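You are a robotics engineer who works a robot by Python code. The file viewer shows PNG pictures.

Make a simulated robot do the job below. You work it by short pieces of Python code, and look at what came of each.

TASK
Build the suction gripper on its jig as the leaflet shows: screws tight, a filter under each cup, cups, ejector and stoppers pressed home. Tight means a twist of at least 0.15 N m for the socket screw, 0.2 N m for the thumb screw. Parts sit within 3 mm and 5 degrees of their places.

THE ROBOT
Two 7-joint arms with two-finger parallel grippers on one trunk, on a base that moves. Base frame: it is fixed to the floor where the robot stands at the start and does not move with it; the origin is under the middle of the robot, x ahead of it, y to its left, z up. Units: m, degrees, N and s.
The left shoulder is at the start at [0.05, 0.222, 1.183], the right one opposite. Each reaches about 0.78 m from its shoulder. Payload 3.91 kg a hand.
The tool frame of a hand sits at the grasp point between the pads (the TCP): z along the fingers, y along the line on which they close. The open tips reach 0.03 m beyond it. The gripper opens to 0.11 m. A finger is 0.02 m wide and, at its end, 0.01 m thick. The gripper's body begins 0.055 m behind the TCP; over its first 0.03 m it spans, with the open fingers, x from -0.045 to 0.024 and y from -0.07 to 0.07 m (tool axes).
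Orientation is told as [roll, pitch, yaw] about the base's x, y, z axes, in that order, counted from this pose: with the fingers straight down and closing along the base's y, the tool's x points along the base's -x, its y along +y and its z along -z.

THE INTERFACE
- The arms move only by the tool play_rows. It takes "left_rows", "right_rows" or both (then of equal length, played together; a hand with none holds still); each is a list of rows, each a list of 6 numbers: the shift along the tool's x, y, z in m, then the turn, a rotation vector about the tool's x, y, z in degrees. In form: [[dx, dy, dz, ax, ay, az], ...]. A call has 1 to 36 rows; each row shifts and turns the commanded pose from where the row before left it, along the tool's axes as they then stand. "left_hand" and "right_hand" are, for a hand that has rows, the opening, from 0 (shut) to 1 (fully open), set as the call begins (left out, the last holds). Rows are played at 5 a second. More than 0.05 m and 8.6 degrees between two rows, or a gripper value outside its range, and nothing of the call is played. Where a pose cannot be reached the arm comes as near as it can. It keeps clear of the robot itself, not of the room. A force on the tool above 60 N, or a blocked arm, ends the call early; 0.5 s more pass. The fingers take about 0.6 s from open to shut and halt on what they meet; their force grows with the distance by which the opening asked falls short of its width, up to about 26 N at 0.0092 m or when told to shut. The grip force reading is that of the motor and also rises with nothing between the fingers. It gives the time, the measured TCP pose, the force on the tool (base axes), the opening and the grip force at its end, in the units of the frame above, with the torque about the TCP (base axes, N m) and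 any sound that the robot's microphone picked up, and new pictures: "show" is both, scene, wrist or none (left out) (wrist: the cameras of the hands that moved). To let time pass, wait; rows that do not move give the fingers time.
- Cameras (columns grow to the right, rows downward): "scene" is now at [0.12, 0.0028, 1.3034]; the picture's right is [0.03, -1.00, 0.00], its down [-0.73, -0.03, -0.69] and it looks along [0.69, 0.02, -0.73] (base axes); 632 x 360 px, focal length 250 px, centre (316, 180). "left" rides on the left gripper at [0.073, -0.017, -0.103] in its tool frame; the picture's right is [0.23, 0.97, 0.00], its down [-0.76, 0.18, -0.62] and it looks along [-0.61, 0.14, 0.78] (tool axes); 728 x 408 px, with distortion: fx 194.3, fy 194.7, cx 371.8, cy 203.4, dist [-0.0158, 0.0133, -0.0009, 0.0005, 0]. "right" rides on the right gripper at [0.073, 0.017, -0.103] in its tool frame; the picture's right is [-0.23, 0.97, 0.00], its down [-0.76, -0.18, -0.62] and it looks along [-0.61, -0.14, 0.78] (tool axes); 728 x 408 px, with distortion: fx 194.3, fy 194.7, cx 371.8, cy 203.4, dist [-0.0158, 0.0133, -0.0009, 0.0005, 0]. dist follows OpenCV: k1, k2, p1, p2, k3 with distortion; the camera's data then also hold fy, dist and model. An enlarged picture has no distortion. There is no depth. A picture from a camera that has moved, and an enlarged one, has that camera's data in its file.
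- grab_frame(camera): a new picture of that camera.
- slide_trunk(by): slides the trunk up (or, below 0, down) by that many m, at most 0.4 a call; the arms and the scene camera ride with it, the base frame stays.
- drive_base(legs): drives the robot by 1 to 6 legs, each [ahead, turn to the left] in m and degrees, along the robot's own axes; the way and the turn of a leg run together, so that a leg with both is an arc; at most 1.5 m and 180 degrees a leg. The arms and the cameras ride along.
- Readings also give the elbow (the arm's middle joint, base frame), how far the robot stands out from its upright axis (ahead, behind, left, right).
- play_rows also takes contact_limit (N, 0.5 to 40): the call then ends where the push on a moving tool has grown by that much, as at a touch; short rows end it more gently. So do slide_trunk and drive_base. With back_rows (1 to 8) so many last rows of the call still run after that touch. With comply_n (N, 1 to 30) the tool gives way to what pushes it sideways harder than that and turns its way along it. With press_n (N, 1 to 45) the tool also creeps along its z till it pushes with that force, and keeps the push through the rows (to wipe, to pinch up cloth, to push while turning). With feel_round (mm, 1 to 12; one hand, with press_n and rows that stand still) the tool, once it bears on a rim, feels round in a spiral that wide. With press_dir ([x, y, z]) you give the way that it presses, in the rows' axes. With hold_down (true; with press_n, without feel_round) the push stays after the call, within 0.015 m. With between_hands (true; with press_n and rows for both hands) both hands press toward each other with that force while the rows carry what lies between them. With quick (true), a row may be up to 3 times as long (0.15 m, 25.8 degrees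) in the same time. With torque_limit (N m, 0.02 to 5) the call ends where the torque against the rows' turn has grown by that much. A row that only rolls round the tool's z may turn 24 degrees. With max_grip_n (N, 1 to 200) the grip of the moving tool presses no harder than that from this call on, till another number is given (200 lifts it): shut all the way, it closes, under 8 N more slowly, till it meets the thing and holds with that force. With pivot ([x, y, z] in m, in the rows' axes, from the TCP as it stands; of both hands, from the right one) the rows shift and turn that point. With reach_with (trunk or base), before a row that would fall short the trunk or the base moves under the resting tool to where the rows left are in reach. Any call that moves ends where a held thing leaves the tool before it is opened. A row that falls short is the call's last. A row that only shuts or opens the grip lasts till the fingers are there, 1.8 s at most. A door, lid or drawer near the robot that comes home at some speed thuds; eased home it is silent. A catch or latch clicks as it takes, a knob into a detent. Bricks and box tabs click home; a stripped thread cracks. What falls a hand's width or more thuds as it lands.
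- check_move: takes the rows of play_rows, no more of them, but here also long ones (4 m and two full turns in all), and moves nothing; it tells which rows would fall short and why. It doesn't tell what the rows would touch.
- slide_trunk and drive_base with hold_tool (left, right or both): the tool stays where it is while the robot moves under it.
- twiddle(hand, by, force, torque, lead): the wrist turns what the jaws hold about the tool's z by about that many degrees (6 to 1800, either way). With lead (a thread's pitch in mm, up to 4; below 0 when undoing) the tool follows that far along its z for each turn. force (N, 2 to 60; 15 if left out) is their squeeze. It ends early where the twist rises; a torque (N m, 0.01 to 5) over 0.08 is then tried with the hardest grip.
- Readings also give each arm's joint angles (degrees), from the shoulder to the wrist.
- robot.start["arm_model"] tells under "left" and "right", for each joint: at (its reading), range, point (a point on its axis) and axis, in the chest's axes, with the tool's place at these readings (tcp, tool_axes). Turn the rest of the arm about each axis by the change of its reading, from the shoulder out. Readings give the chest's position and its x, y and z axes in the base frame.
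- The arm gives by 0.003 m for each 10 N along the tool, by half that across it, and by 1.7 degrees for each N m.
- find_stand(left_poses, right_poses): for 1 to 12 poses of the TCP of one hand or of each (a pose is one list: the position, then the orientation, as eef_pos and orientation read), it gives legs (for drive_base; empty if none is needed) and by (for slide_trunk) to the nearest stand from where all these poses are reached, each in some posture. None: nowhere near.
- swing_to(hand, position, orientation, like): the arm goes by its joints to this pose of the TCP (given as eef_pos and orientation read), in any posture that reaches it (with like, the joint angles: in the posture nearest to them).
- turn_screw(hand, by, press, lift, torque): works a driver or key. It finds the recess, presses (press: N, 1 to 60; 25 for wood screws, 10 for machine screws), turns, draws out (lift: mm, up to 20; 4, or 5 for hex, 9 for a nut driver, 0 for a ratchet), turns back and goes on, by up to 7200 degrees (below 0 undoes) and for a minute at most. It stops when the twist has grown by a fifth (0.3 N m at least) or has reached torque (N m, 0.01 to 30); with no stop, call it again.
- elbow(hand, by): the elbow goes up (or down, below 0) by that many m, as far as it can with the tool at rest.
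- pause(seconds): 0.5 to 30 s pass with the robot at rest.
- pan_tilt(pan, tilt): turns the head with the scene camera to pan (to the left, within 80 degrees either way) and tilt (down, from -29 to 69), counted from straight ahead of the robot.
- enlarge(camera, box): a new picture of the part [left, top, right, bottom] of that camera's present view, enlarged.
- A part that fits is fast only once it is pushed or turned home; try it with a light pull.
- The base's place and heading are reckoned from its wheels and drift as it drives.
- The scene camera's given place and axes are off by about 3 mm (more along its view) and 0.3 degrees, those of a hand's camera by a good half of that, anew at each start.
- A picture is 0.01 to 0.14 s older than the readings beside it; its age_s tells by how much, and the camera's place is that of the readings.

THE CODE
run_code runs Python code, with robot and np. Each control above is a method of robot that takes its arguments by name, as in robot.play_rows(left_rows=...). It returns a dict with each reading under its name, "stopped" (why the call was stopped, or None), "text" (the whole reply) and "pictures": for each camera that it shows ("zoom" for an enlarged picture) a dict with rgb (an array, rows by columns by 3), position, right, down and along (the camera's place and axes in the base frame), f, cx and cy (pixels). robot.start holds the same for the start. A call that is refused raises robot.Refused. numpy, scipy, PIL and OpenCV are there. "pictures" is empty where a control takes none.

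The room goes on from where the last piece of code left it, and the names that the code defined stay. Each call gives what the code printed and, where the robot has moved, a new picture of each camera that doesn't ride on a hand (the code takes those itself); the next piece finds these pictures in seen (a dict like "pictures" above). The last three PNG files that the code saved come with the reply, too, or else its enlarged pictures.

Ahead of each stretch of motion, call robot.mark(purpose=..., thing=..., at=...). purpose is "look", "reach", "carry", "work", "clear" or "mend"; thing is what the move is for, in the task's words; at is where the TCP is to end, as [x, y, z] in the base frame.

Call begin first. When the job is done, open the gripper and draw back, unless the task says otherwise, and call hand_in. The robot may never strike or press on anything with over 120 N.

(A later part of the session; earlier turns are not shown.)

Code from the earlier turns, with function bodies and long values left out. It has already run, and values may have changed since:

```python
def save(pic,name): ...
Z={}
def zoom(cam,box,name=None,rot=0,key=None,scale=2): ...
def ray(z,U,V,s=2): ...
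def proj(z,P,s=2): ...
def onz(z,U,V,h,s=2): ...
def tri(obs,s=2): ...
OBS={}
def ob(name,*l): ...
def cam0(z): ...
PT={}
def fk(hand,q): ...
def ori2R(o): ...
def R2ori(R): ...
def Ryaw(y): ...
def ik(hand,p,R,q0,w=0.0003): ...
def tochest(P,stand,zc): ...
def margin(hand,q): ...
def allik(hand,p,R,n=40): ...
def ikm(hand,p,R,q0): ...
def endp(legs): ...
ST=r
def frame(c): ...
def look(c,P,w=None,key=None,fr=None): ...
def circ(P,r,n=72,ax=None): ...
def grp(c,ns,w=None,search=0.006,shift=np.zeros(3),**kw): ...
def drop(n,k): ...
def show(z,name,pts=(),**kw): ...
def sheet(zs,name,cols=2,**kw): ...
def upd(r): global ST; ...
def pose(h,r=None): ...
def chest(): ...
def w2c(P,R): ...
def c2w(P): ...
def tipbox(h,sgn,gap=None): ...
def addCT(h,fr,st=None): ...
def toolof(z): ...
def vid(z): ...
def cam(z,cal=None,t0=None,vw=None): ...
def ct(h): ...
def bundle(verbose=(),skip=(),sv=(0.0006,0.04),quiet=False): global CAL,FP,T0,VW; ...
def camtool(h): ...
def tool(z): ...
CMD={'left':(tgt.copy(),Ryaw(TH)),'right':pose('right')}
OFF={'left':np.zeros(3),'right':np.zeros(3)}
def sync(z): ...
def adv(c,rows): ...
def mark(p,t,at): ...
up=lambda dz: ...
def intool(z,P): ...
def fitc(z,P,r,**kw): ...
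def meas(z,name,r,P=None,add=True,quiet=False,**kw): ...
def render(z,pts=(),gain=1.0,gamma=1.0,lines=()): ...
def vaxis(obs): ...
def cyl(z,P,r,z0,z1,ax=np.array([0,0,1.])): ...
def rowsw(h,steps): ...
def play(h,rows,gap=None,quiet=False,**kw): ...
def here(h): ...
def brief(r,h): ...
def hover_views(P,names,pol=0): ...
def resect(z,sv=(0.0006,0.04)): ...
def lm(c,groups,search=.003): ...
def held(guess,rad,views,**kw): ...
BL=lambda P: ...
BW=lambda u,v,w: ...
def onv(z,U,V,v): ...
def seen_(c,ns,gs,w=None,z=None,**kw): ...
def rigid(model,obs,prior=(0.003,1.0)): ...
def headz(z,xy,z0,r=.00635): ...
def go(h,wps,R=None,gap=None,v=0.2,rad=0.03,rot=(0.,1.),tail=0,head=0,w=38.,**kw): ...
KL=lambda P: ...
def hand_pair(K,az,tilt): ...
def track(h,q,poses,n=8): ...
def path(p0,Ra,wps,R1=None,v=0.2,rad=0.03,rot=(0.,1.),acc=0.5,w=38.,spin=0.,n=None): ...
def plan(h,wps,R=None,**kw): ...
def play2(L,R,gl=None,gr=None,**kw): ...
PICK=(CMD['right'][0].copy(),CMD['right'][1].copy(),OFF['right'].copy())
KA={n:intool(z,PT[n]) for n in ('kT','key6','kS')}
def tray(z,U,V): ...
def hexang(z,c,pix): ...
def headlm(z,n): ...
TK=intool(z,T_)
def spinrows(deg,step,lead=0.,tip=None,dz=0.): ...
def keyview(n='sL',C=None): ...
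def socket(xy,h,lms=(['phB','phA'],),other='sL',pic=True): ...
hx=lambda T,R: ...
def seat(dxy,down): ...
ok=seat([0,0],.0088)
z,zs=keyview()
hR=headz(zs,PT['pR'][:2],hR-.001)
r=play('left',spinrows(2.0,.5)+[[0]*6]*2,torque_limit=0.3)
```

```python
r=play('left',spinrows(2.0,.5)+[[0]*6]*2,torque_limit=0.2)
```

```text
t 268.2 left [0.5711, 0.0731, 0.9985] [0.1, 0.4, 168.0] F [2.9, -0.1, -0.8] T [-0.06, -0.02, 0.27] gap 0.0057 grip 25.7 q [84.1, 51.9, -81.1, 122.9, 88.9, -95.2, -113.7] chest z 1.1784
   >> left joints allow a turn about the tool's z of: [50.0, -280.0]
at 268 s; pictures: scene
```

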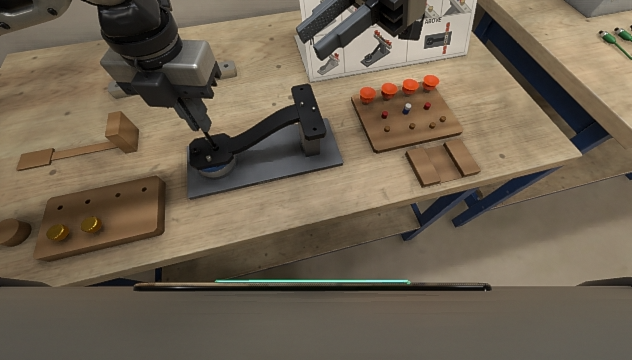

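```python
z=look('left',PT['sL']+[0,-.015,0],w=.11); headlm(z,'sL'); resect(z); P,R=tool(z); CMD['left']=(P,R); OFF['left']=np.zeros(3)
PT['sR']=np.r_[PT['pR'][:2]+(PT['sL']-PT['pL'])[:2],PT['sL'][2]]
YS=3.1; H=PT['sL']+up(.004)-Ryaw(YS)@TK
mark('carry','hex key',H)
pre=spinrows(-3.6,2)+[[0,0,-.005,0,0,0]]*2; c=adv(CMD['left'],pre)
rows=pre+path(c[0],c[1],[c[0]+up(.004),H+up(.006),H],Ryaw(YS),rad=.004,v=.05,spin=-191,w=42,rot=(0,.93))
print(len(rows)); play('left',rows)
z=look('left',PT['sL']+[0,-.012,0],w=.09); headlm(z,'sL'); headlm(z,'sR'); a=lm('left',[['phB','phA']]); sync(z); P,R=tool(z); T=P+R@TK; print('tip to head',(PT['sL']-T)*1000)
zs=look('scene',PT['sL']+[0,-.012,0],w=.09); headlm(zs,'sR'); resect(zs)
show(z,'z1.png',lines=[hx(T,R)],gamma=.45,gain=1.5); show(zs,'z2.png',lines=[hx(T,R)],gamma=.45,gain=1.5); print(z['key'],zs['key'])
```

```text
sL l169 [-0.48 -0.41] r 6.61 e 0.05
resect l169 1 pts, max res 0.1 [-0.39 -0.38 -0.17]
28
t 274.1 left [0.5692, 0.107, 1.0074] [0.2, 0.1, 3.2] F [0.5, -0.6, 0.0] T [0.0, 0.0, 0.0] gap 0.0055 grip 26.4 q [85.5, 58.4, -80.8, 124.6, 91.2, -96.0, 76.8] chest z 1.1785
   >> left joints allow a turn about the tool's z of: [240.0, -90.0]
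sL l170 [-0.88 -0.77] r 6.38 e 0.03
sR l170 [-0.76 -1.04] r 6.20 e 0.04
phB l171 d [-1.08 -0.81] r 4.47 e 0.03 
phA l171 d [-1.13 -0.83] r 4.46 e 0.03 
resect l171 4 pts, max res 1.2 [0.56 0.68 0.91]
tool [0.5693 0.1066 1.0074] [0.27 0.25 3.28] off mm [-0.01 -0.17 -0.05] cmd ori [-0.   0.   3.1]
tip to head [ 0.4017 -0.2123 -3.9595]
sR s172 [ 0.19 -0.01] r 6.49 e 0.07
resect s172 1 pts, max res 0.0 [-0.02  0.12  0.01]
l170 s172
at 274 s; pictures: scene, z1.png, z2.png
```

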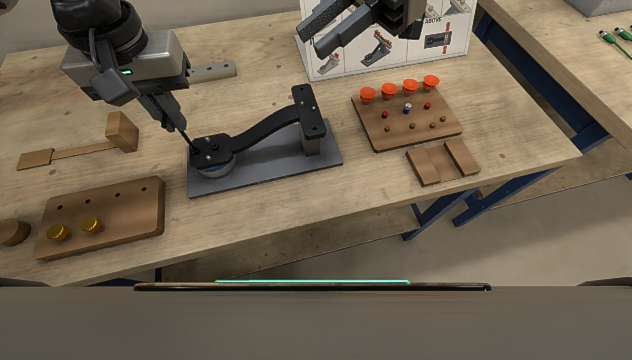

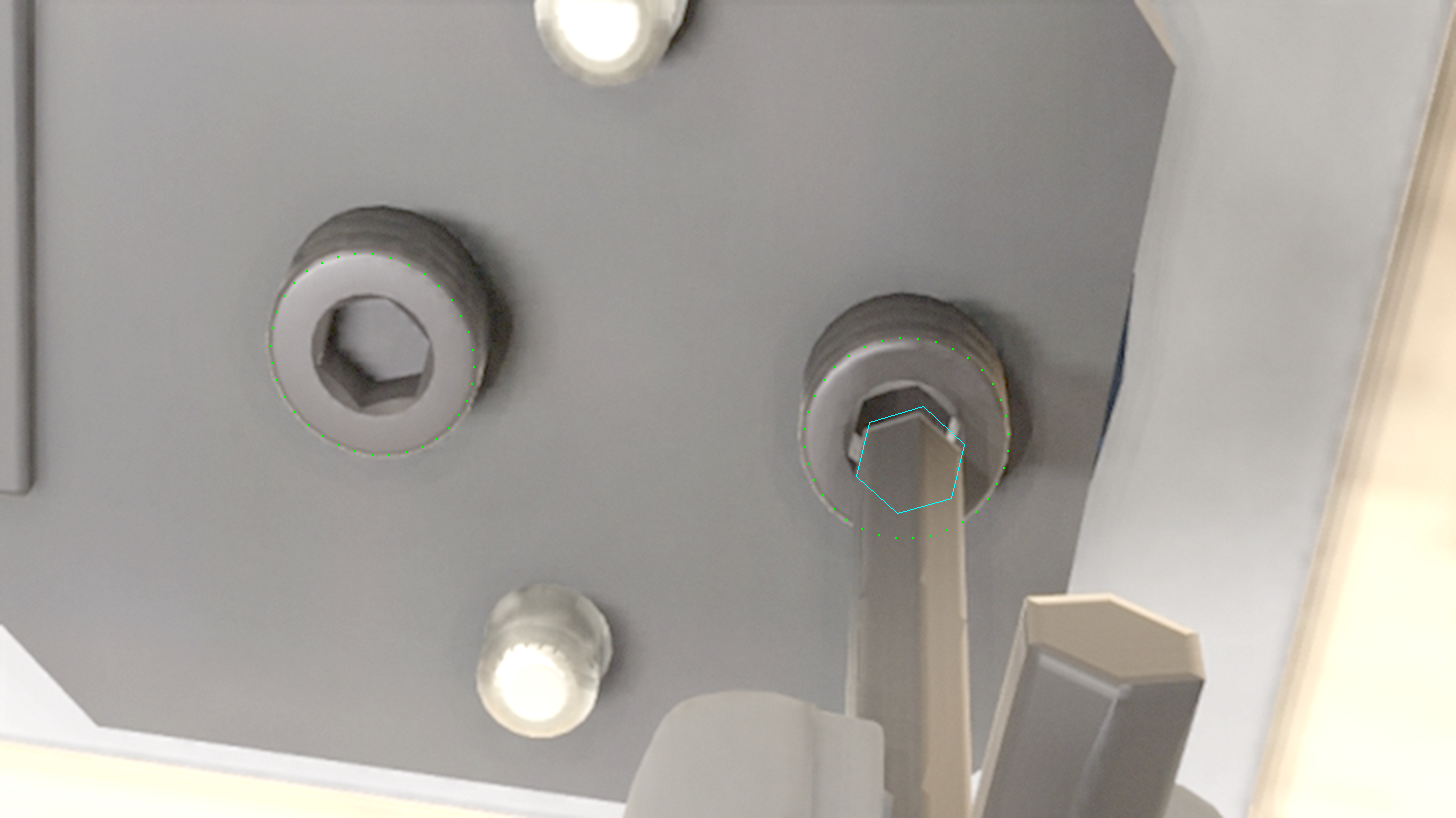

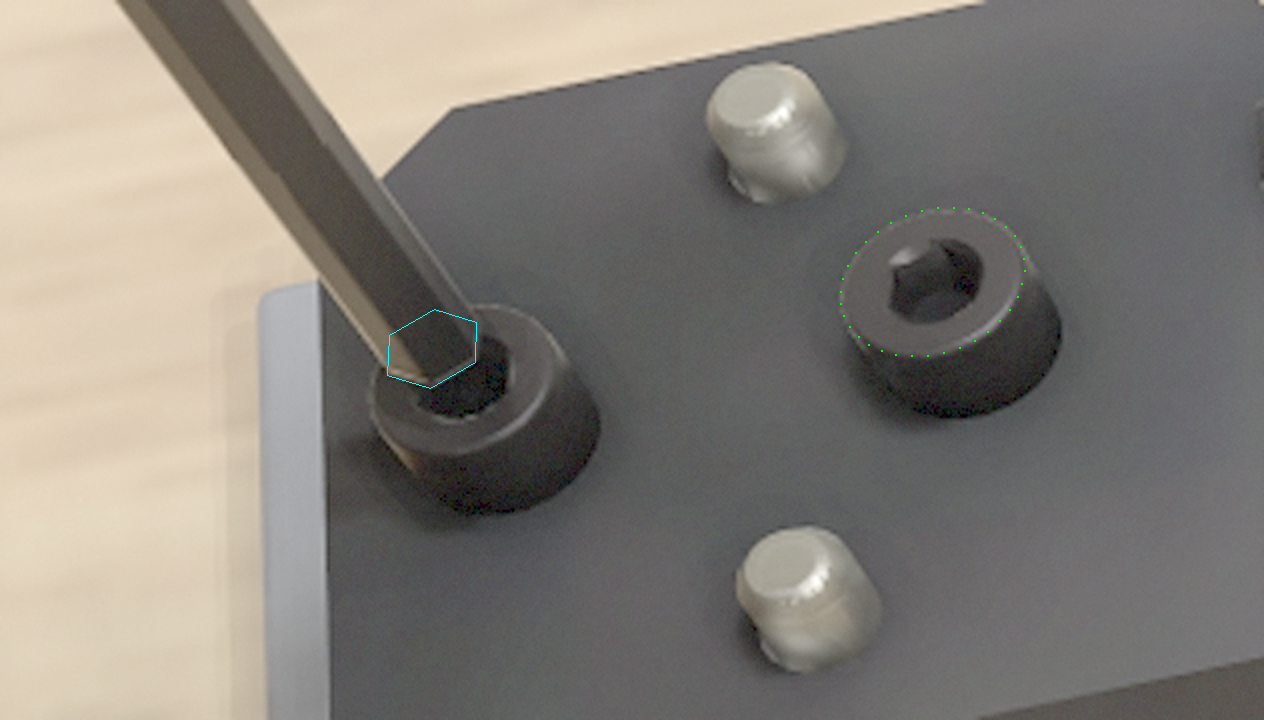

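```python
TK=TK+[-.0003,-.0001,0]
mark('work','first socket screw, with the hex key',here('left')-up(.009))
ok=seat([.00005,-.00012],.0088)
if ok:
    r=play('left',spinrows(90,3,.00125),torque_limit=0.22)
    if r['stopped']: r=play('left',spinrows(4.0,.7)+[[0]*6]*2,torque_limit=0.33)
z,zs=keyview(C=PT['sL']+[0,-.012,0])
```

```text
t 276.4 left [0.5695, 0.107, 0.9986] [0.2, 0.1, 2.9] F [0.5, 0.2, 2.2] T [0.02, -0.01, 0.01] gap 0.0055 grip 25.8 q [84.4, 58.6, -81.4, 124.7, 89.8, -95.0, 76.6] chest z 1.1786
   >> left joints allow a turn about the tool's z of: [240.0, -90.0]
sank 8.8 ok True
CMD reset
t 277.9 left [0.5692, 0.1075, 0.9987] [0.0, 0.2, -8.0] F [0.6, 0.4, 0.3] T [-0.02, 0.0, 0.1] gap 0.0055 grip 25.7 q [84.0, 58.8, -80.8, 124.8, 89.9, -95.1, 65.5] chest z 1.1785
   >> left joints allow a turn about the tool's z of: [230.0, -100.0] | stopped in row 5 (left hand): the torque grew by the amount asked; the commanded pose is now the measured one
t 280.4 left [0.5697, 0.1075, 0.9987] [0.1, 0.5, -11.6] F [-1.8, 0.5, -0.1] T [0.01, 0.05, 0.25] gap 0.0058 grip 26.0 q [83.9, 58.5, -80.8, 124.3, 90.1, -95.5, 61.7] chest z 1.1785
   >> left joints allow a turn about the tool's z of: [230.0, -110.0]
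at 280 s; pictures: scene, z1.png
```

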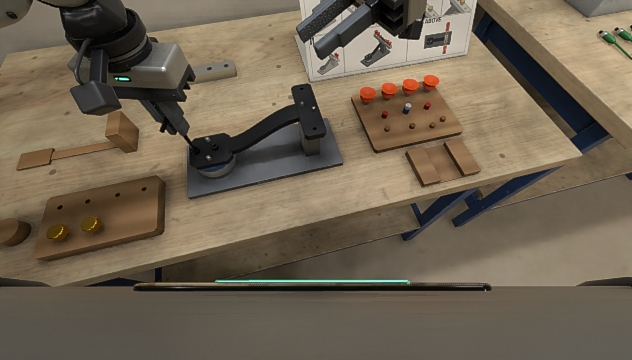

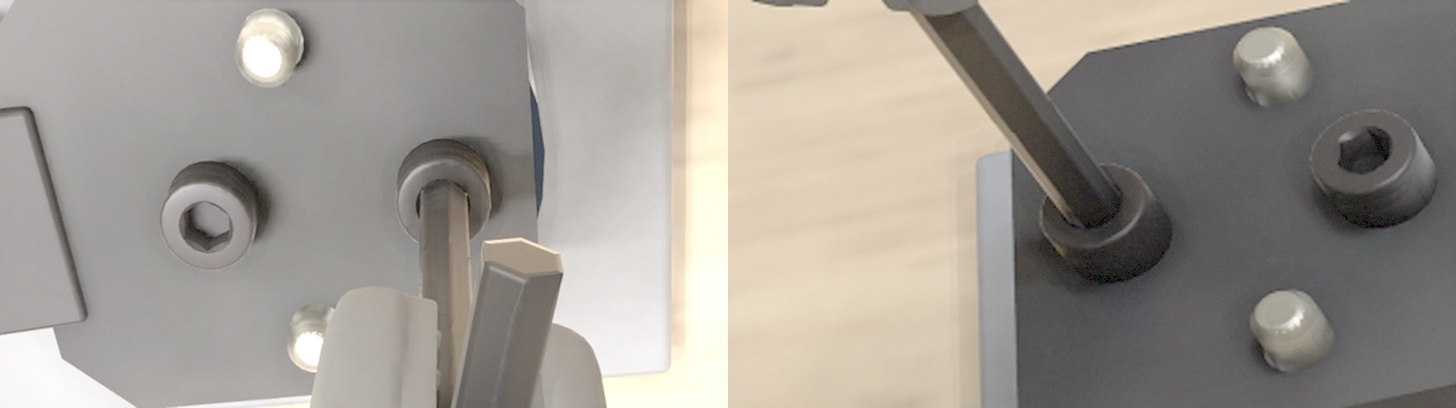

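```python
headlm(z,'sR'); a=lm('left',[['phB','phA']]); P,R=tool(z); CMD['left']=(P,R); OFF['left']=np.zeros(3)
fr=frame('right'); PA,RA=tool(fr); PA=(PA+pose('right')[0])/2; print(PA,here('right'))
Rl=np.stack([RA[:,1],RA[:,2],RA[:,0]],1); Pl=PA+RA@np.array([.0406-.001,0,.0234])-Rl@TK
pre=spinrows(-4.4,2.2)+[[0,0,-.005,0,0,0]]*2; c=adv(CMD['left'],pre)
rows=pre+path(c[0],c[1],[c[0]+up(.07),Pl+RA[:,2]*.07,Pl],Rl,rad=[.04,.03],v=.15,rot=(.05,.75))
chk=robot.check_move(left_rows=rows)['text']; print(len(rows),chk); assert 'every row is in reach' in chk
mark('carry','hex key',Pl); play('left',rows)
Kp=PA+RA[:,2]*.022
zr=look('right',Kp+RA[:,0]*.005,w=.2); zs=look('scene',Kp,w=.2); zl=look('left',Kp-RA[:,0]*.03,w=.12)
show(zr,'z1.png',[tool(zr)[0]+tool(zr)[1]@(KA['kT']+[0,0,.003])],gamma=.6); show(zs,'z2.png',gamma=.6); show(zl,'z3.png',gamma=.6); print(zr['key'],zs['key'],zl['key'],ST['right_wrist_force'])
```

```text
sR l173 [ 0.16 -1.36] r 6.23 e 0.03
phB l175 d [ 0.38 -0.63] r 4.50 e 0.02 
phA l175 d [ 0.43 -0.72] r 4.49 e 0.02 
resect l175 3 pts, max res 1.0 [ 1.13 -0.29  0.31]
[ 0.5896 -0.1267  1.0969] [ 0.5905 -0.1269  1.0949]
17 every row is in reach
t 284.3 left [0.5726, -0.0921, 1.1315] [-20.3, 0.1, 24.7] F [0.1, 0.2, -1.3] T [-0.01, -0.03, -0.01] gap 0.0059 grip 26.3 q [98.8, 28.1, -73.1, 111.3, 96.0, -88.5, 117.7] chest z 1.1759
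   >> left joints allow a turn about the tool's z of: [290.0, -50.0]
r176 s177 l178 [0.5, -0.1, 1.0]
at 284 s; pictures: scene, z1.png, z2.png, z3.png
```

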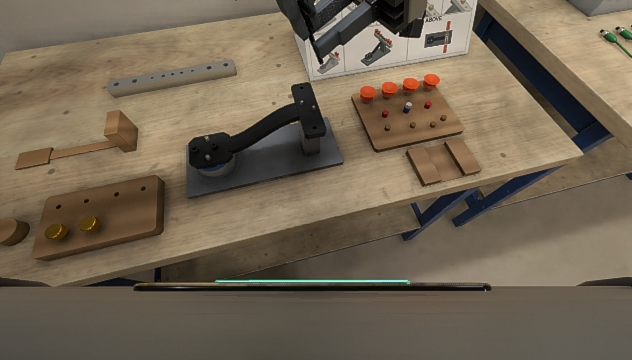

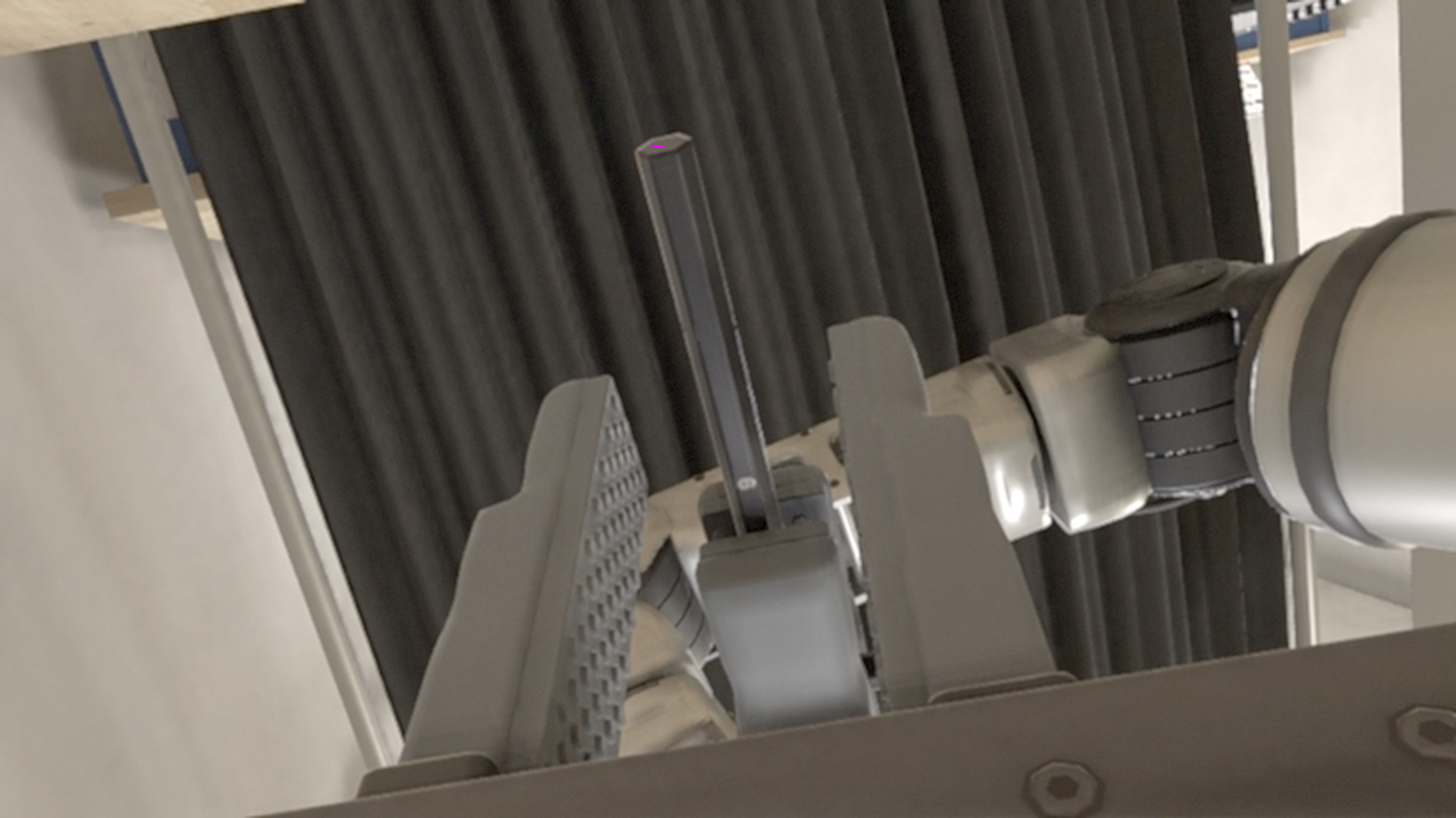

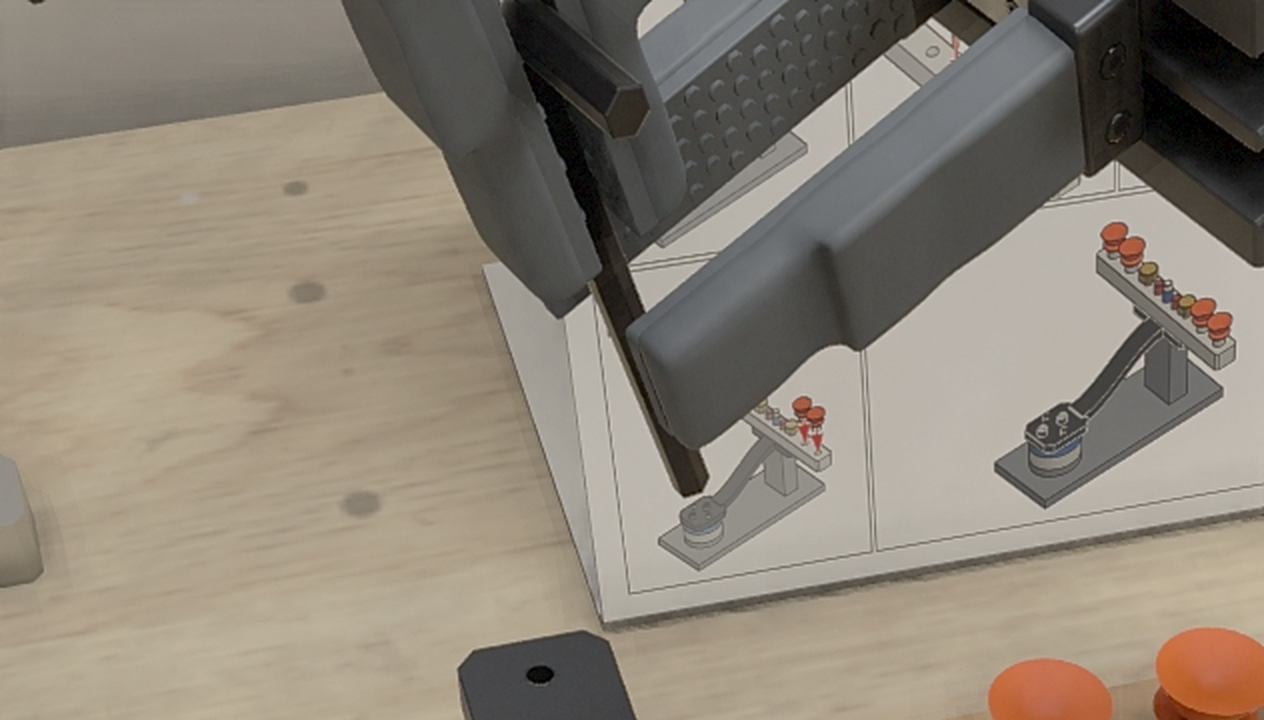

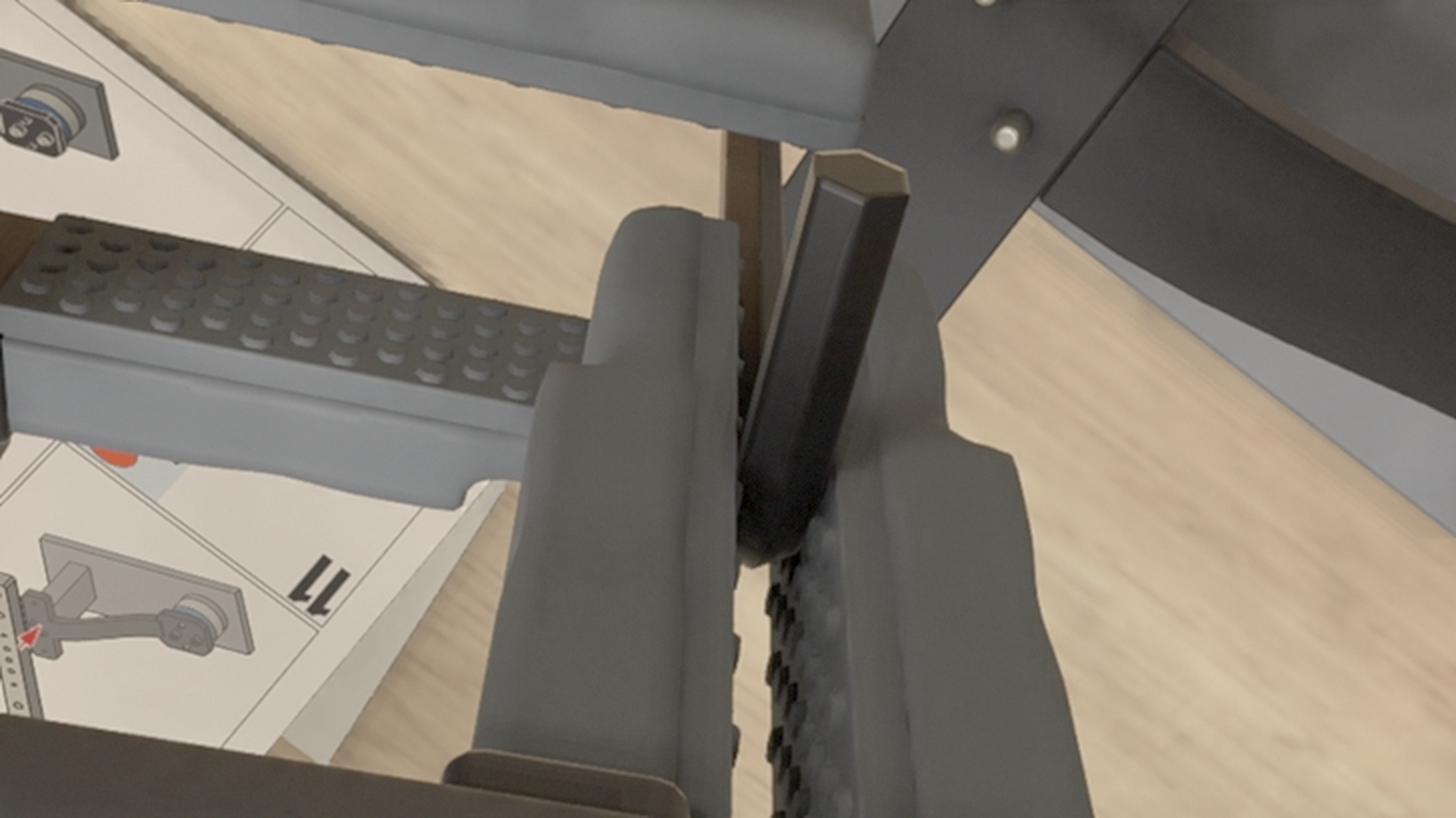

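```python
z=Z['s0_bar']; bC=PT['b4'].copy(); bd=PT['b0']-PT['b8']; bd/=np.linalg.norm(bd); bv=np.array([bd[1],-bd[0],0]); YBAR=np.degrees(np.arctan2(bv[1],bv[0]))
print(bC,YBAR,'half widths',[((onz(z,*p,bC[2])-bC)@bv*1000).round(1) for p in [(700,331),(700,268)]],'bottom',[((onz(z,700,405,h)-bC)@bv*1000).round(1) for h in (.849,.85,.851)])
mark('reach','hex key',here('right')); play('right',[[0,.0006,0,0,0,0],[0]*6],gap=0)
print(ST['left_wrist_force'])
mark('clear','hex key',here('left')); play('left',[[0]*6],gap=.052,quiet=True)
GB=bC+up(.030-.017+.004); P=here('left'); d_=CMD['left'][1][:,2]
Lr=plan('left',[P-d_*.07,np.array([.68,.08,1.15]),GB+up(.07),GB],YBAR-90,rad=[.025,.1,.04],rot=(.12,.85),w=40)
Pp=PICK[0]+PICK[2]+up(.005); Pr=here('right')
Rr_=[[0]*6]*4+path(CMD['right'][0],CMD['right'][1],[Pr+[-.02,-.05,-.01]-OFF['right'],PICK[0]+up(.14),PICK[0]+up(.005)],PICK[1],rad=[.04,.08],rot=(.05,.85),w=41)
print(len(Lr),len(Rr_)); n=max(len(Lr),len(Rr_)); Lr=plan('left',[P-d_*.07,np.array([.68,.08,1.15]),GB+up(.07),GB],YBAR-90,rad=[.025,.1,.04],rot=(.12,.85),w=40,n=n-3)
pad=lambda L:L+[[0]*6]*(n-len(L))
print([np.round(adv(CMD['left'],Lr[:k])[0]-CMD['left'][0],3).tolist() for k in (2,3,4,5,6)])
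chk=robot.check_move(left_rows=pad(Lr),right_rows=pad(Rr_))['text']; print(chk)
```

```text
[0.8277 0.1993 0.8721] 7.658824035405122 half widths [np.float64(-15.1), np.float64(16.7)] bottom [np.float64(-14.2), np.float64(-15.8), np.float64(-17.4)]
t 285.0 right [0.5889, -0.1264, 1.0964] [0.5, -70.0, 114.5] F [-0.6, 1.1, -0.2] T [-0.02, 0.05, -0.03] gap 0.0059 grip 26.2 q [97.2, 33.7, -103.5, 85.1, -11.3, 70.7, 87.5] chest z 1.1759
   >> right joints allow a turn about the tool's z of: [110.0, -290.0]
[1.7, 0.2, -1.1]
22 29
[[-0.004, 0.009, 0.028], [-0.007, 0.016, 0.048], [-0.005, 0.025, 0.058], [0.001, 0.036, 0.061], [0.015, 0.054, 0.055]]
every row is in reach
at 286 s; pictures: scene
```

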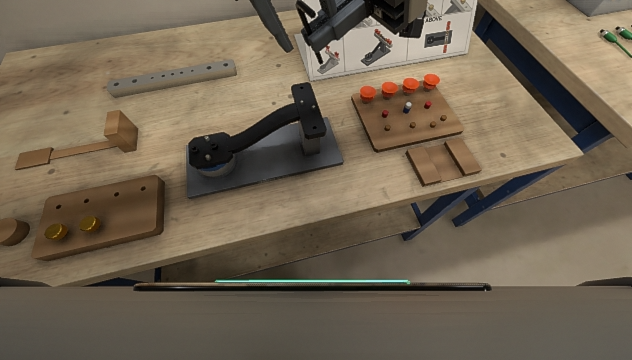

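```python
c=CMD['left']
for i,r in enumerate(Lr):
    c=adv(c,[r]); print('L',i,np.round(c[0],3), np.round(c[1][:,2],2))
c=CMD['right']
for i,r in enumerate(Rr_):
    c=adv(c,[r]); print('R',i,np.round(c[0],3), np.round(c[1][:,2],2))
```

```text
L 0 [ 0.573 -0.089  1.14 ] [ 0.14 -0.31 -0.94]
L 1 [ 0.57  -0.083  1.16 ] [ 0.14 -0.31 -0.94]
L 2 [ 0.567 -0.076  1.18 ] [ 0.14 -0.31 -0.94]
L 3 [ 0.569 -0.067  1.19 ] [ 0.14 -0.31 -0.94]
L 4 [ 0.575 -0.056  1.193] [ 0.14 -0.31 -0.94]
L 5 [ 0.589 -0.038  1.187] [ 0.12 -0.3  -0.95]
L 6 [ 0.604 -0.018  1.181] [ 0.09 -0.3  -0.95]
L 7 [0.62  0.002 1.175] [ 0.07 -0.28 -0.96]
L 8 [0.635 0.022 1.168] [ 0.05 -0.27 -0.96]
L 9 [0.651 0.04  1.159] [ 0.03 -0.25 -0.97]
L 10 [0.666 0.058 1.149] [ 0.02 -0.24 -0.97]
L 11 [0.682 0.075 1.136] [ 0.   -0.22 -0.98]
L 12 [0.697 0.09  1.122] [-0.01 -0.2  -0.98]
L 13 [0.712 0.105 1.107] [-0.02 -0.17 -0.98]
L 14 [0.726 0.117 1.09 ] [-0.02 -0.15 -0.99]
L 15 [0.741 0.129 1.071] [-0.03 -0.13 -0.99]
L 16 [0.755 0.141 1.053] [-0.03 -0.1  -0.99]
L 17 [0.769 0.152 1.035] [-0.03 -0.08 -1.  ]
L 18 [0.783 0.164 1.016] [-0.02 -0.05 -1.  ]
L 19 [0.798 0.175 0.998] [-0.01 -0.03 -1.  ]
L 20 [0.811 0.186 0.979] [-0.   -0.01 -1.  ]
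L 21 [0.822 0.195 0.957] [-0. -0. -1.]
L 22 [0.827 0.199 0.931] [-0. -0. -1.]
L 23 [0.828 0.199 0.909] [-0. -0. -1.]
L 24 [0.828 0.199 0.895] [-0. -0. -1.]
L 25 [0.828 0.199 0.889] [-0. -0. -1.]
R 0 [ 0.59  -0.126  1.097] [-0.4   0.85 -0.34]
R 1 [ 0.59  -0.126  1.097] [-0.4   0.85 -0.34]
R 2 [ 0.59  -0.126  1.097] [-0.4   0.85 -0.34]
R 3 [ 0.59  -0.126  1.097] [-0.4   0.85 -0.34]
R 4 [ 0.586 -0.136  1.095] [-0.4   0.85 -0.34]
R 5 [ 0.581 -0.15   1.092] [-0.44  0.83 -0.35]
R 6 [ 0.576 -0.163  1.089] [-0.5   0.78 -0.37]
R 7 [ 0.571 -0.176  1.086] [-0.56  0.73 -0.39]
R 8 [ 0.566 -0.188  1.083] [-0.61  0.67 -0.42]
R 9 [ 0.561 -0.201  1.079] [-0.65  0.61 -0.46]
R 10 [ 0.556 -0.214  1.075] [-0.68  0.54 -0.5 ]
R 11 [ 0.551 -0.226  1.071] [-0.7   0.47 -0.54]
R 12 [ 0.546 -0.239  1.067] [-0.7   0.41 -0.58]
R 13 [ 0.541 -0.251  1.063] [-0.7   0.34 -0.63]
R 14 [ 0.536 -0.264  1.059] [-0.68  0.27 -0.68]
R 15 [ 0.531 -0.276  1.054] [-0.66  0.21 -0.72]
R 16 [ 0.526 -0.288  1.05 ] [-0.62  0.16 -0.77]
R 17 [ 0.521 -0.3    1.044] [-0.57  0.11 -0.81]
R 18 [ 0.517 -0.311  1.036] [-0.52  0.06 -0.85]
R 19 [ 0.513 -0.321  1.027] [-0.45  0.03 -0.89]
R 20 [ 0.51  -0.329  1.016] [-0.38  0.   -0.92]
R 21 [ 0.507 -0.336  1.004] [-0.31 -0.02 -0.95]
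R 22 [ 0.505 -0.341  0.991] [-0.23 -0.03 -0.97]
R 23 [ 0.504 -0.344  0.977] [-0.15 -0.03 -0.99]
R 24 [ 0.504 -0.345  0.963] [-0.07 -0.02 -1.  ]
R 25 [ 0.503 -0.346  0.949] [-0. -0. -1.]
R 26 [ 0.503 -0.346  0.924] [-0. -0. -1.]
R 27 [ 0.503 -0.346  0.904] [-0. -0. -1.]
R 28 [ 0.503 -0.346  0.897] [-0. -0. -1.]
at 286 s; pictures: none, as the robot has not moved
```

```python
mark('carry','hex key back to its rest; left hand to the bar',PICK[0])
r=play2(Lr,Rr_)
zr=look('right',np.array([0.515,-0.345,0.868]),w=0.16); show(zr,'z1.png',[PT['kT'],PT['key6'],PT['kS']])
zl=look('left',PT['b4'],w=0.2); show(zl,'z2.png',[PT['b%d'%i] for i in range(9)])
zs=look('scene',np.array([0.515,-0.345,0.875]),w=0.2); show(zs,'z3.png',[PT['kT'],PT['key6'],PT['kS']])
```

```text
t 292.6 left [0.8305, 0.1953, 0.9015] [1.8, -0.2, -82.8] F [-2.3, -1.1, 19.4] T [0.13, -0.49, 0.03] gap 0.0515 grip 0.0 q [76.3, 28.5, -76.9, 35.3, 77.5, -82.2, -69.0] chest z 1.1825
   >> left joints allow a turn about the tool's z of: [100.0, -240.0] | right joints allow a turn about the tool's z of: [220.0, -130.0]
t 292.6 right [0.5018, -0.3479, 0.8967] [0.2, -0.1, -82.5] F [-0.6, 0.6, -0.3] T [-0.06, -0.04, -0.03] gap 0.0059 grip 25.7 q [82.6, 63.2, -102.0, 122.3, -103.2, 76.2, -44.1] chest z 1.1825
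   >> left joints allow a turn about the tool's z of: [100.0, -240.0] | right joints allow a turn about the tool's z of: [220.0, -130.0]
at 293 s; pictures: scene, z1.png, z2.png, z3.png
```

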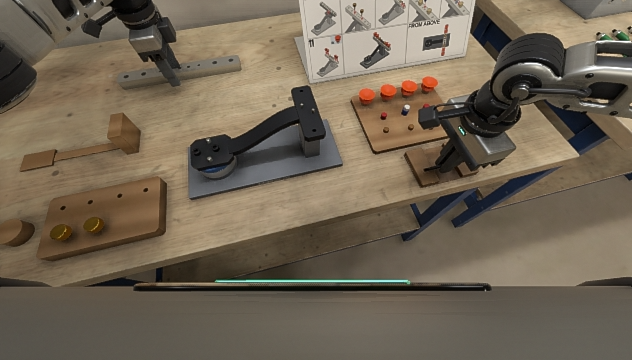

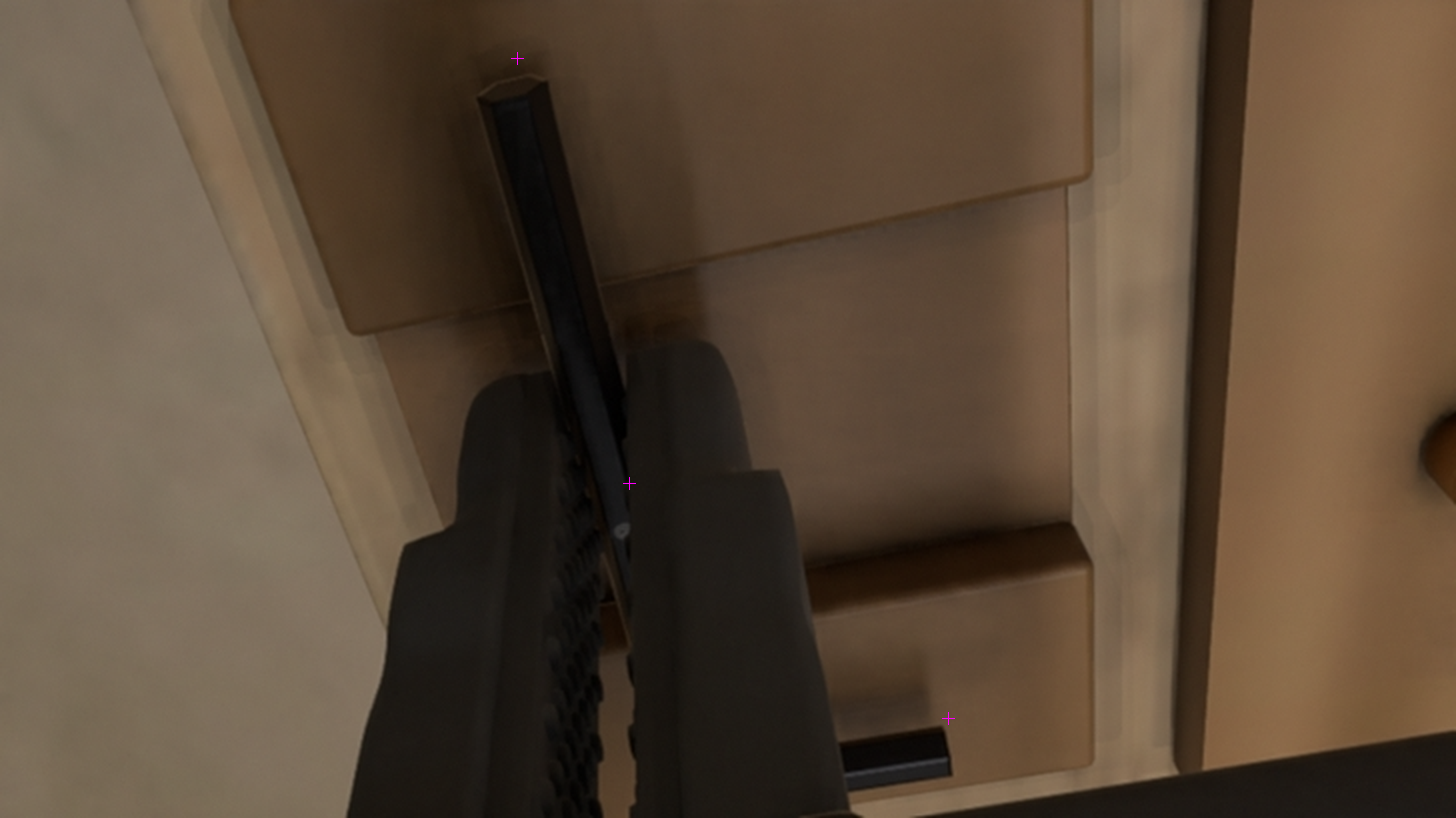

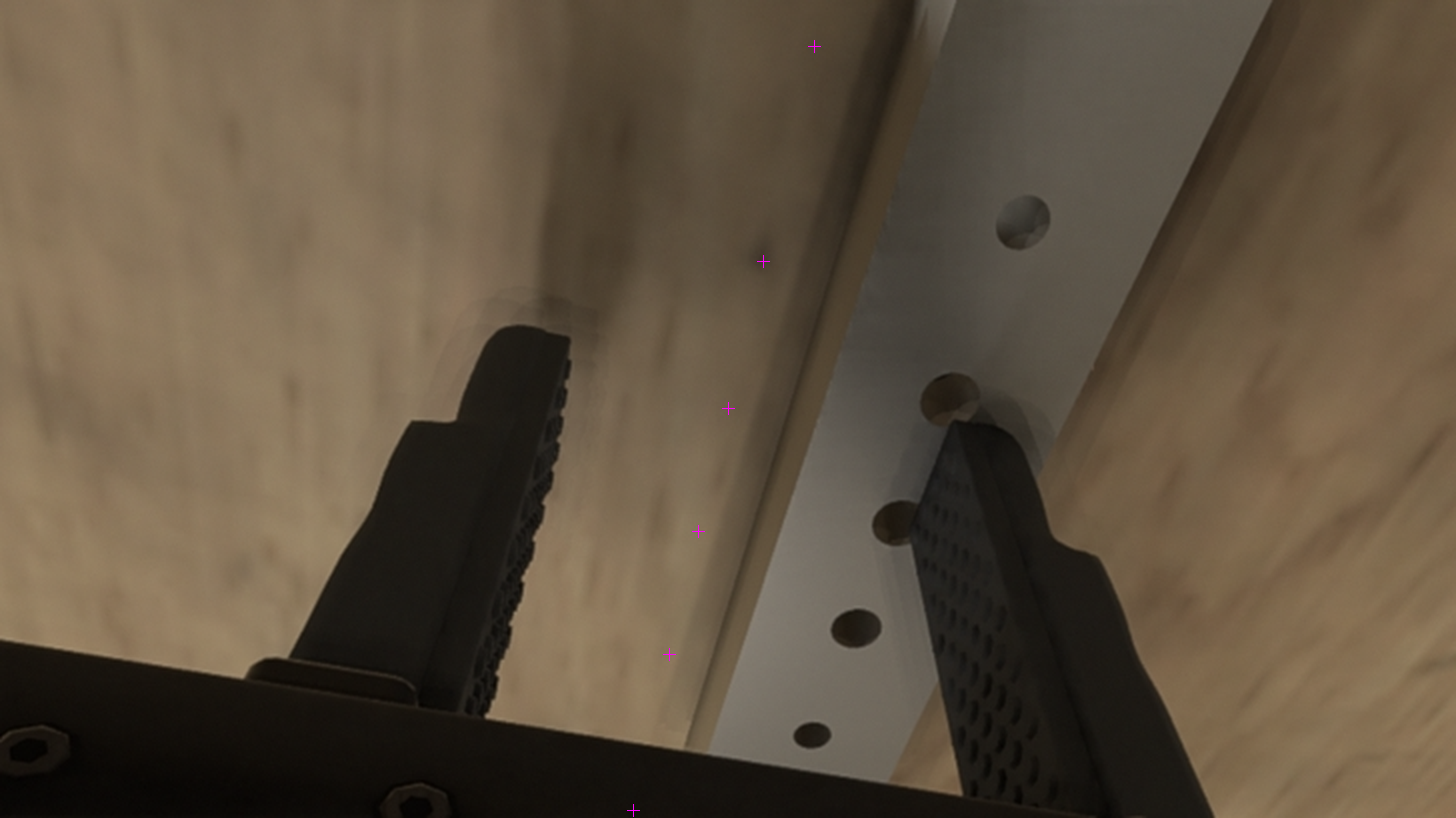

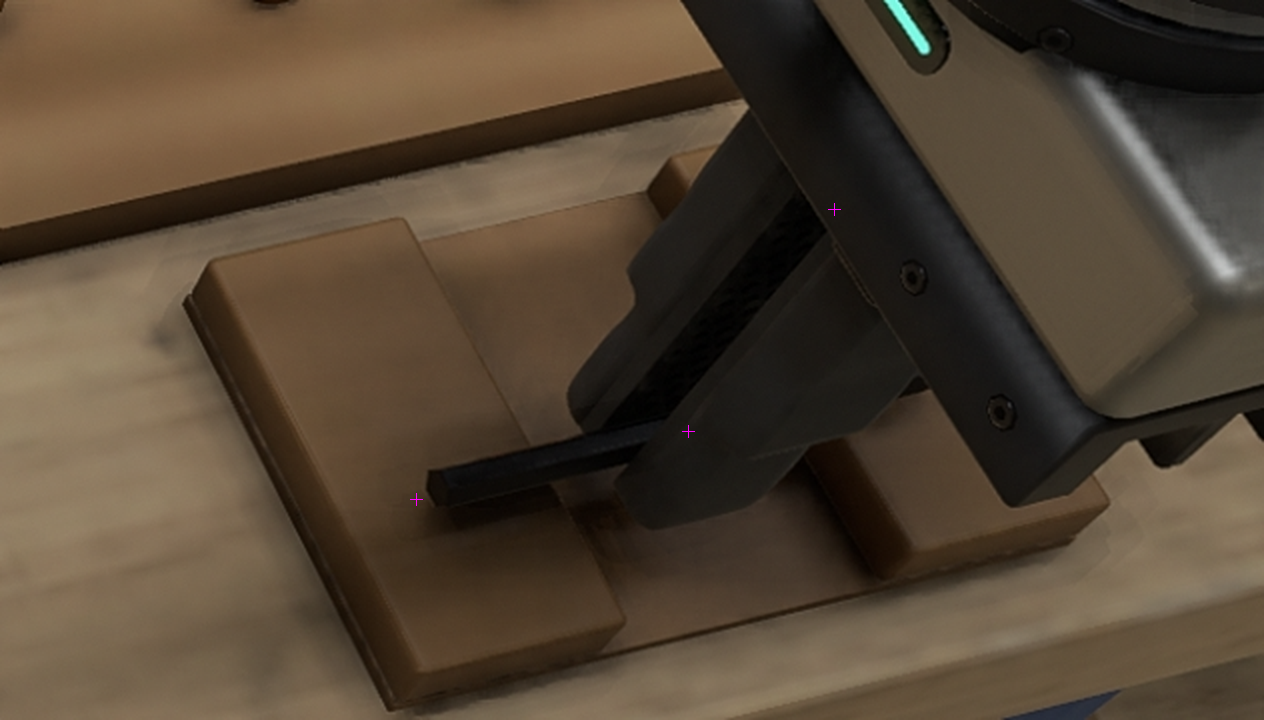

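```python
zs=look('scene',PT['b4'],w=0.45); show(zs,'z1.png',[PT['b%d'%i] for i in range(9)])
print(ST['text'])
for n in ['b0','b4','b8']:
    print(n,[(k,Z[k].get('ep'),Z[k]['cam']) for k,U,V in OBS[n]])
zl2=look('left',PT['b4']+[0.02,0.04,0],w=0.4); show(zl2,'z2.png',[PT['b%d'%i] for i in range(9)])
print(tool(zl2)[0],R2ori(tool(zl2)[1]))
```

```text
time_s: 292.6
left_eef_pos: [0.8305, 0.1953, 0.9015]
left_orientation: [1.8, -0.2, -82.8]
left_wrist_force: [-2.3, -1.1, 19.4]
left_ft_torque: [0.13, -0.49, 0.03]
left_finger_gap: 0.0515
left_grasp_force: 0.0
left_joint angles: [76.3, 28.5, -76.9, 35.3, 77.5, -82.2, -69.0]
left_elbow: [0.5422, 0.2464, 1.1253]
right_eef_pos: [0.5018, -0.3479, 0.8967]
right_orientation: [0.2, -0.1, -82.5]
right_wrist_force: [-0.6, 0.6, -0.3]
right_ft_torque: [-0.06, -0.04, -0.03]
right_finger_gap: 0.0059
right_grasp_force: 25.7
right_joint angles: [82.6, 63.2, -102.0, 122.3, -103.2, 76.2, -44.1]
right_elbow: [0.3189, -0.5587, 1.1604]
left joints allow a turn about the tool's z of: [100.0, -240.0]
right joints allow a turn about the tool's z of: [220.0, -130.0]
trunk travel left (down, up): [-0.425, 0.057]
robot x, y, heading: [0.1866, -0.0542, -7.5]
stands out: [0.664, 0.293, 0.429, 0.544]
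chest position: [0.1853, -0.0581, 1.1825]
chest axes: [[0.9911, -0.1328, 0.0021], [0.1328, 0.9911, 0.0012], [-0.0023, -0.0009, 1.0]]
head pan, tilt: [0.0, 62.0]
stops so far: 1
b0 [('s0_bar', 0, 'scene'), ('s10', 1, 'scene'), ('s69', 1, 'scene')]
b4 [('s0_bar', 0, 'scene'), ('s10', 1, 'scene'), ('l11', 1, 'left'), ('r12', 1, 'right')]
b8 [('s0_bar', 0, 'scene'), ('s10', 1, 'scene'), ('l11', 1, 'left'), ('r12', 1, 'right'), ('s56', 1, 'scene'), ('r60', 1, 'right'), ('l67', 1, 'left'), ('s83', 1, 'scene'), ('r88', 1, 'right'), ('s132', 1, 'scene')]
[0.8314 0.1951 0.9014] [  1.874   -0.2037 -82.6769]
at 293 s; pictures: z1.png, z2.png
```

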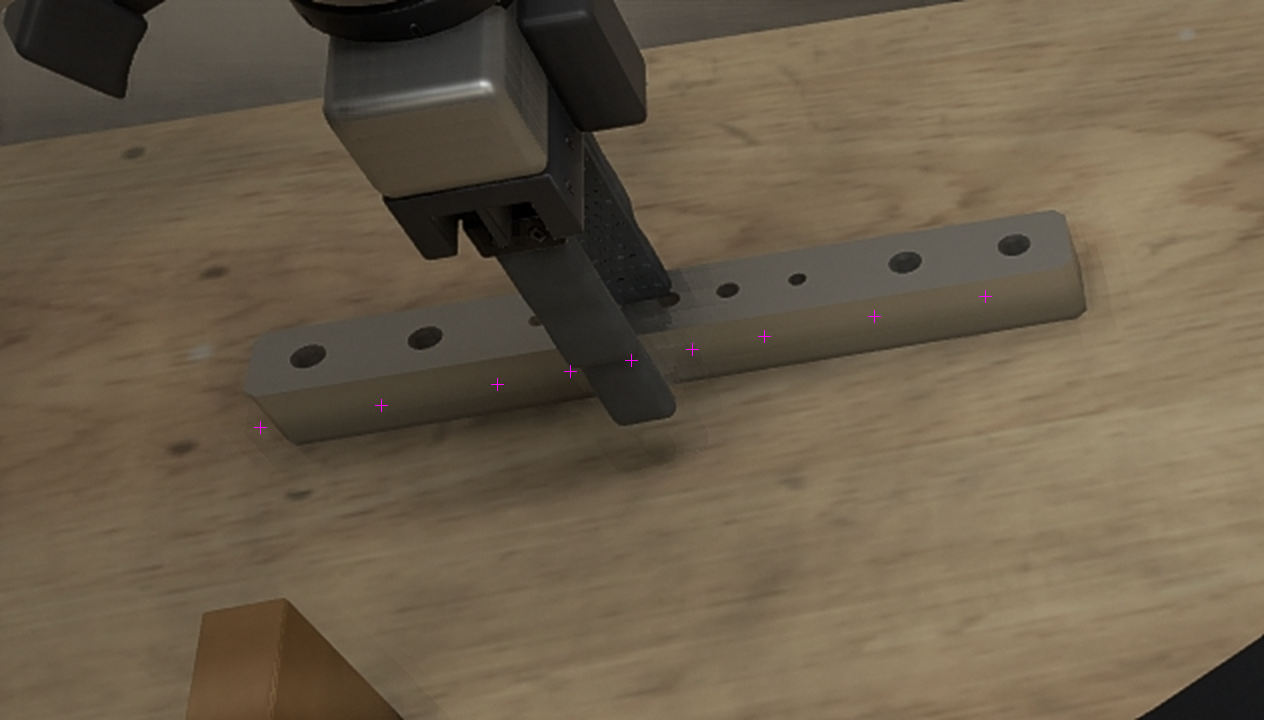

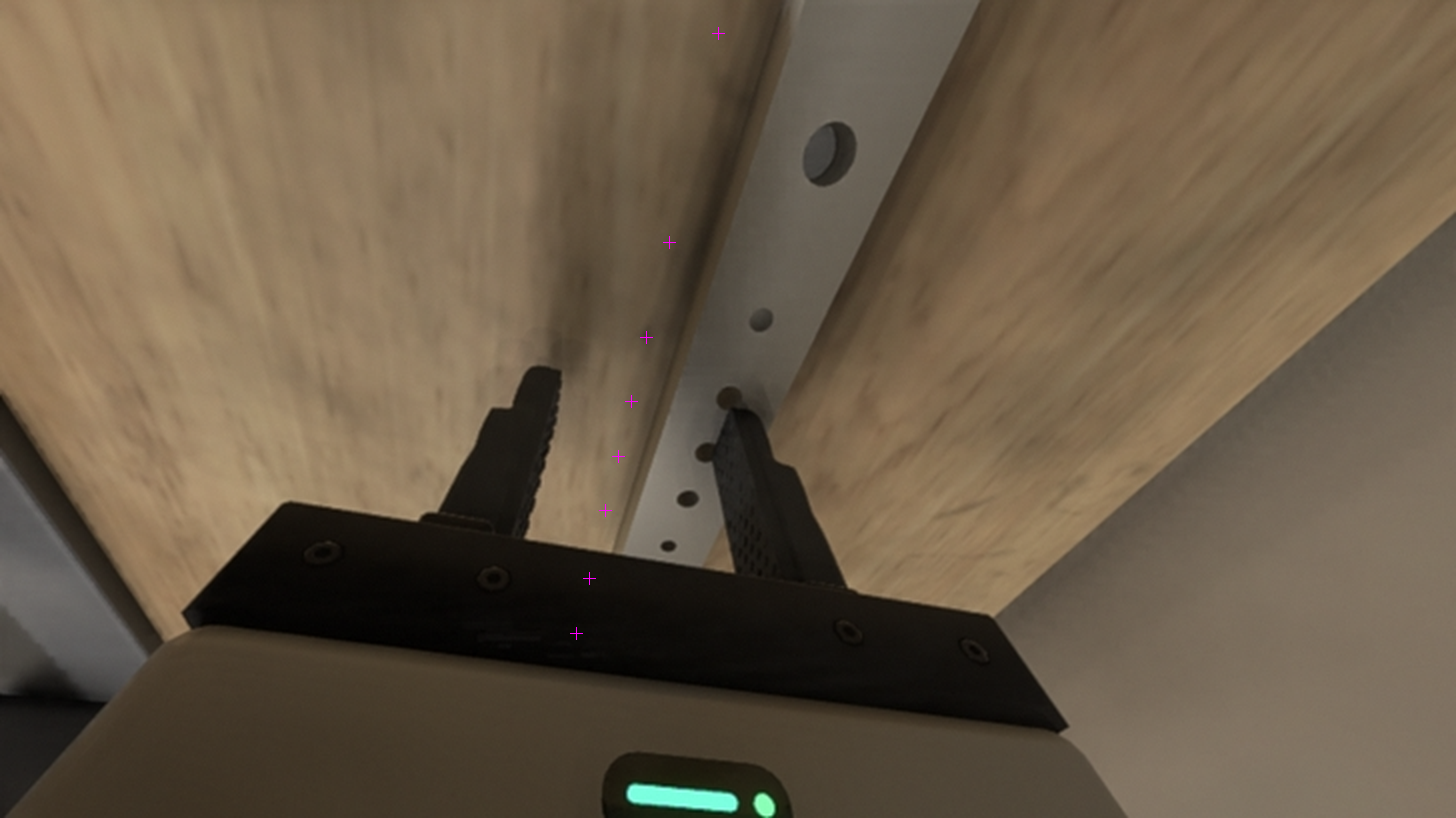

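```python
from PIL import Image, ImageDraw
cr=[]
for k,z in Z.items():
    try:
        if z.get('ep')!=1: continue
        for n in ['b8','b7','b4','b0']:
            p,R=cam(z); q=(PT[n]-p)@R
            if q[2]<0.02: continue
            uv=np.array(proj(z,PT[n]))/2; H,W=z['rgb'].shape[:2]
            if 15<uv[0]<W-15 and 15<uv[1]<H-15:
                s=0.05/q[2]*z['f']
                im=Image.fromarray(np.asarray(z['rgb']).astype(np.uint8)).crop((int(uv[0]-s),int(uv[1]-s),int(uv[0]+s),int(uv[1]+s))).resize((180,180))
                im=im.point(lambda v:int(255*(v/255)**.7)); d=ImageDraw.Draw(im); d.ellipse((87,87,93,93),outline=(255,0,255)); d.text((2,2),k+' '+n,fill=(255,255,0)); cr.append(im); break
    except Exception as e: print(k,e)
print(len(cr))
cr=cr[-40:]
S=Image.new('RGB',(180*8,180*5))
for i,im in enumerate(cr): S.paste(im,(180*(i%8),180*(i//8)))
S.save('z1.png')
print(list(Z)[-12:])
```

```text
15
['s172', 'l173', 's174', 'l175', 'r176', 's177', 'l178', 'r179', 'l180', 's181', 's182', 'l183']
at 293 s; pictures: z1.png
```

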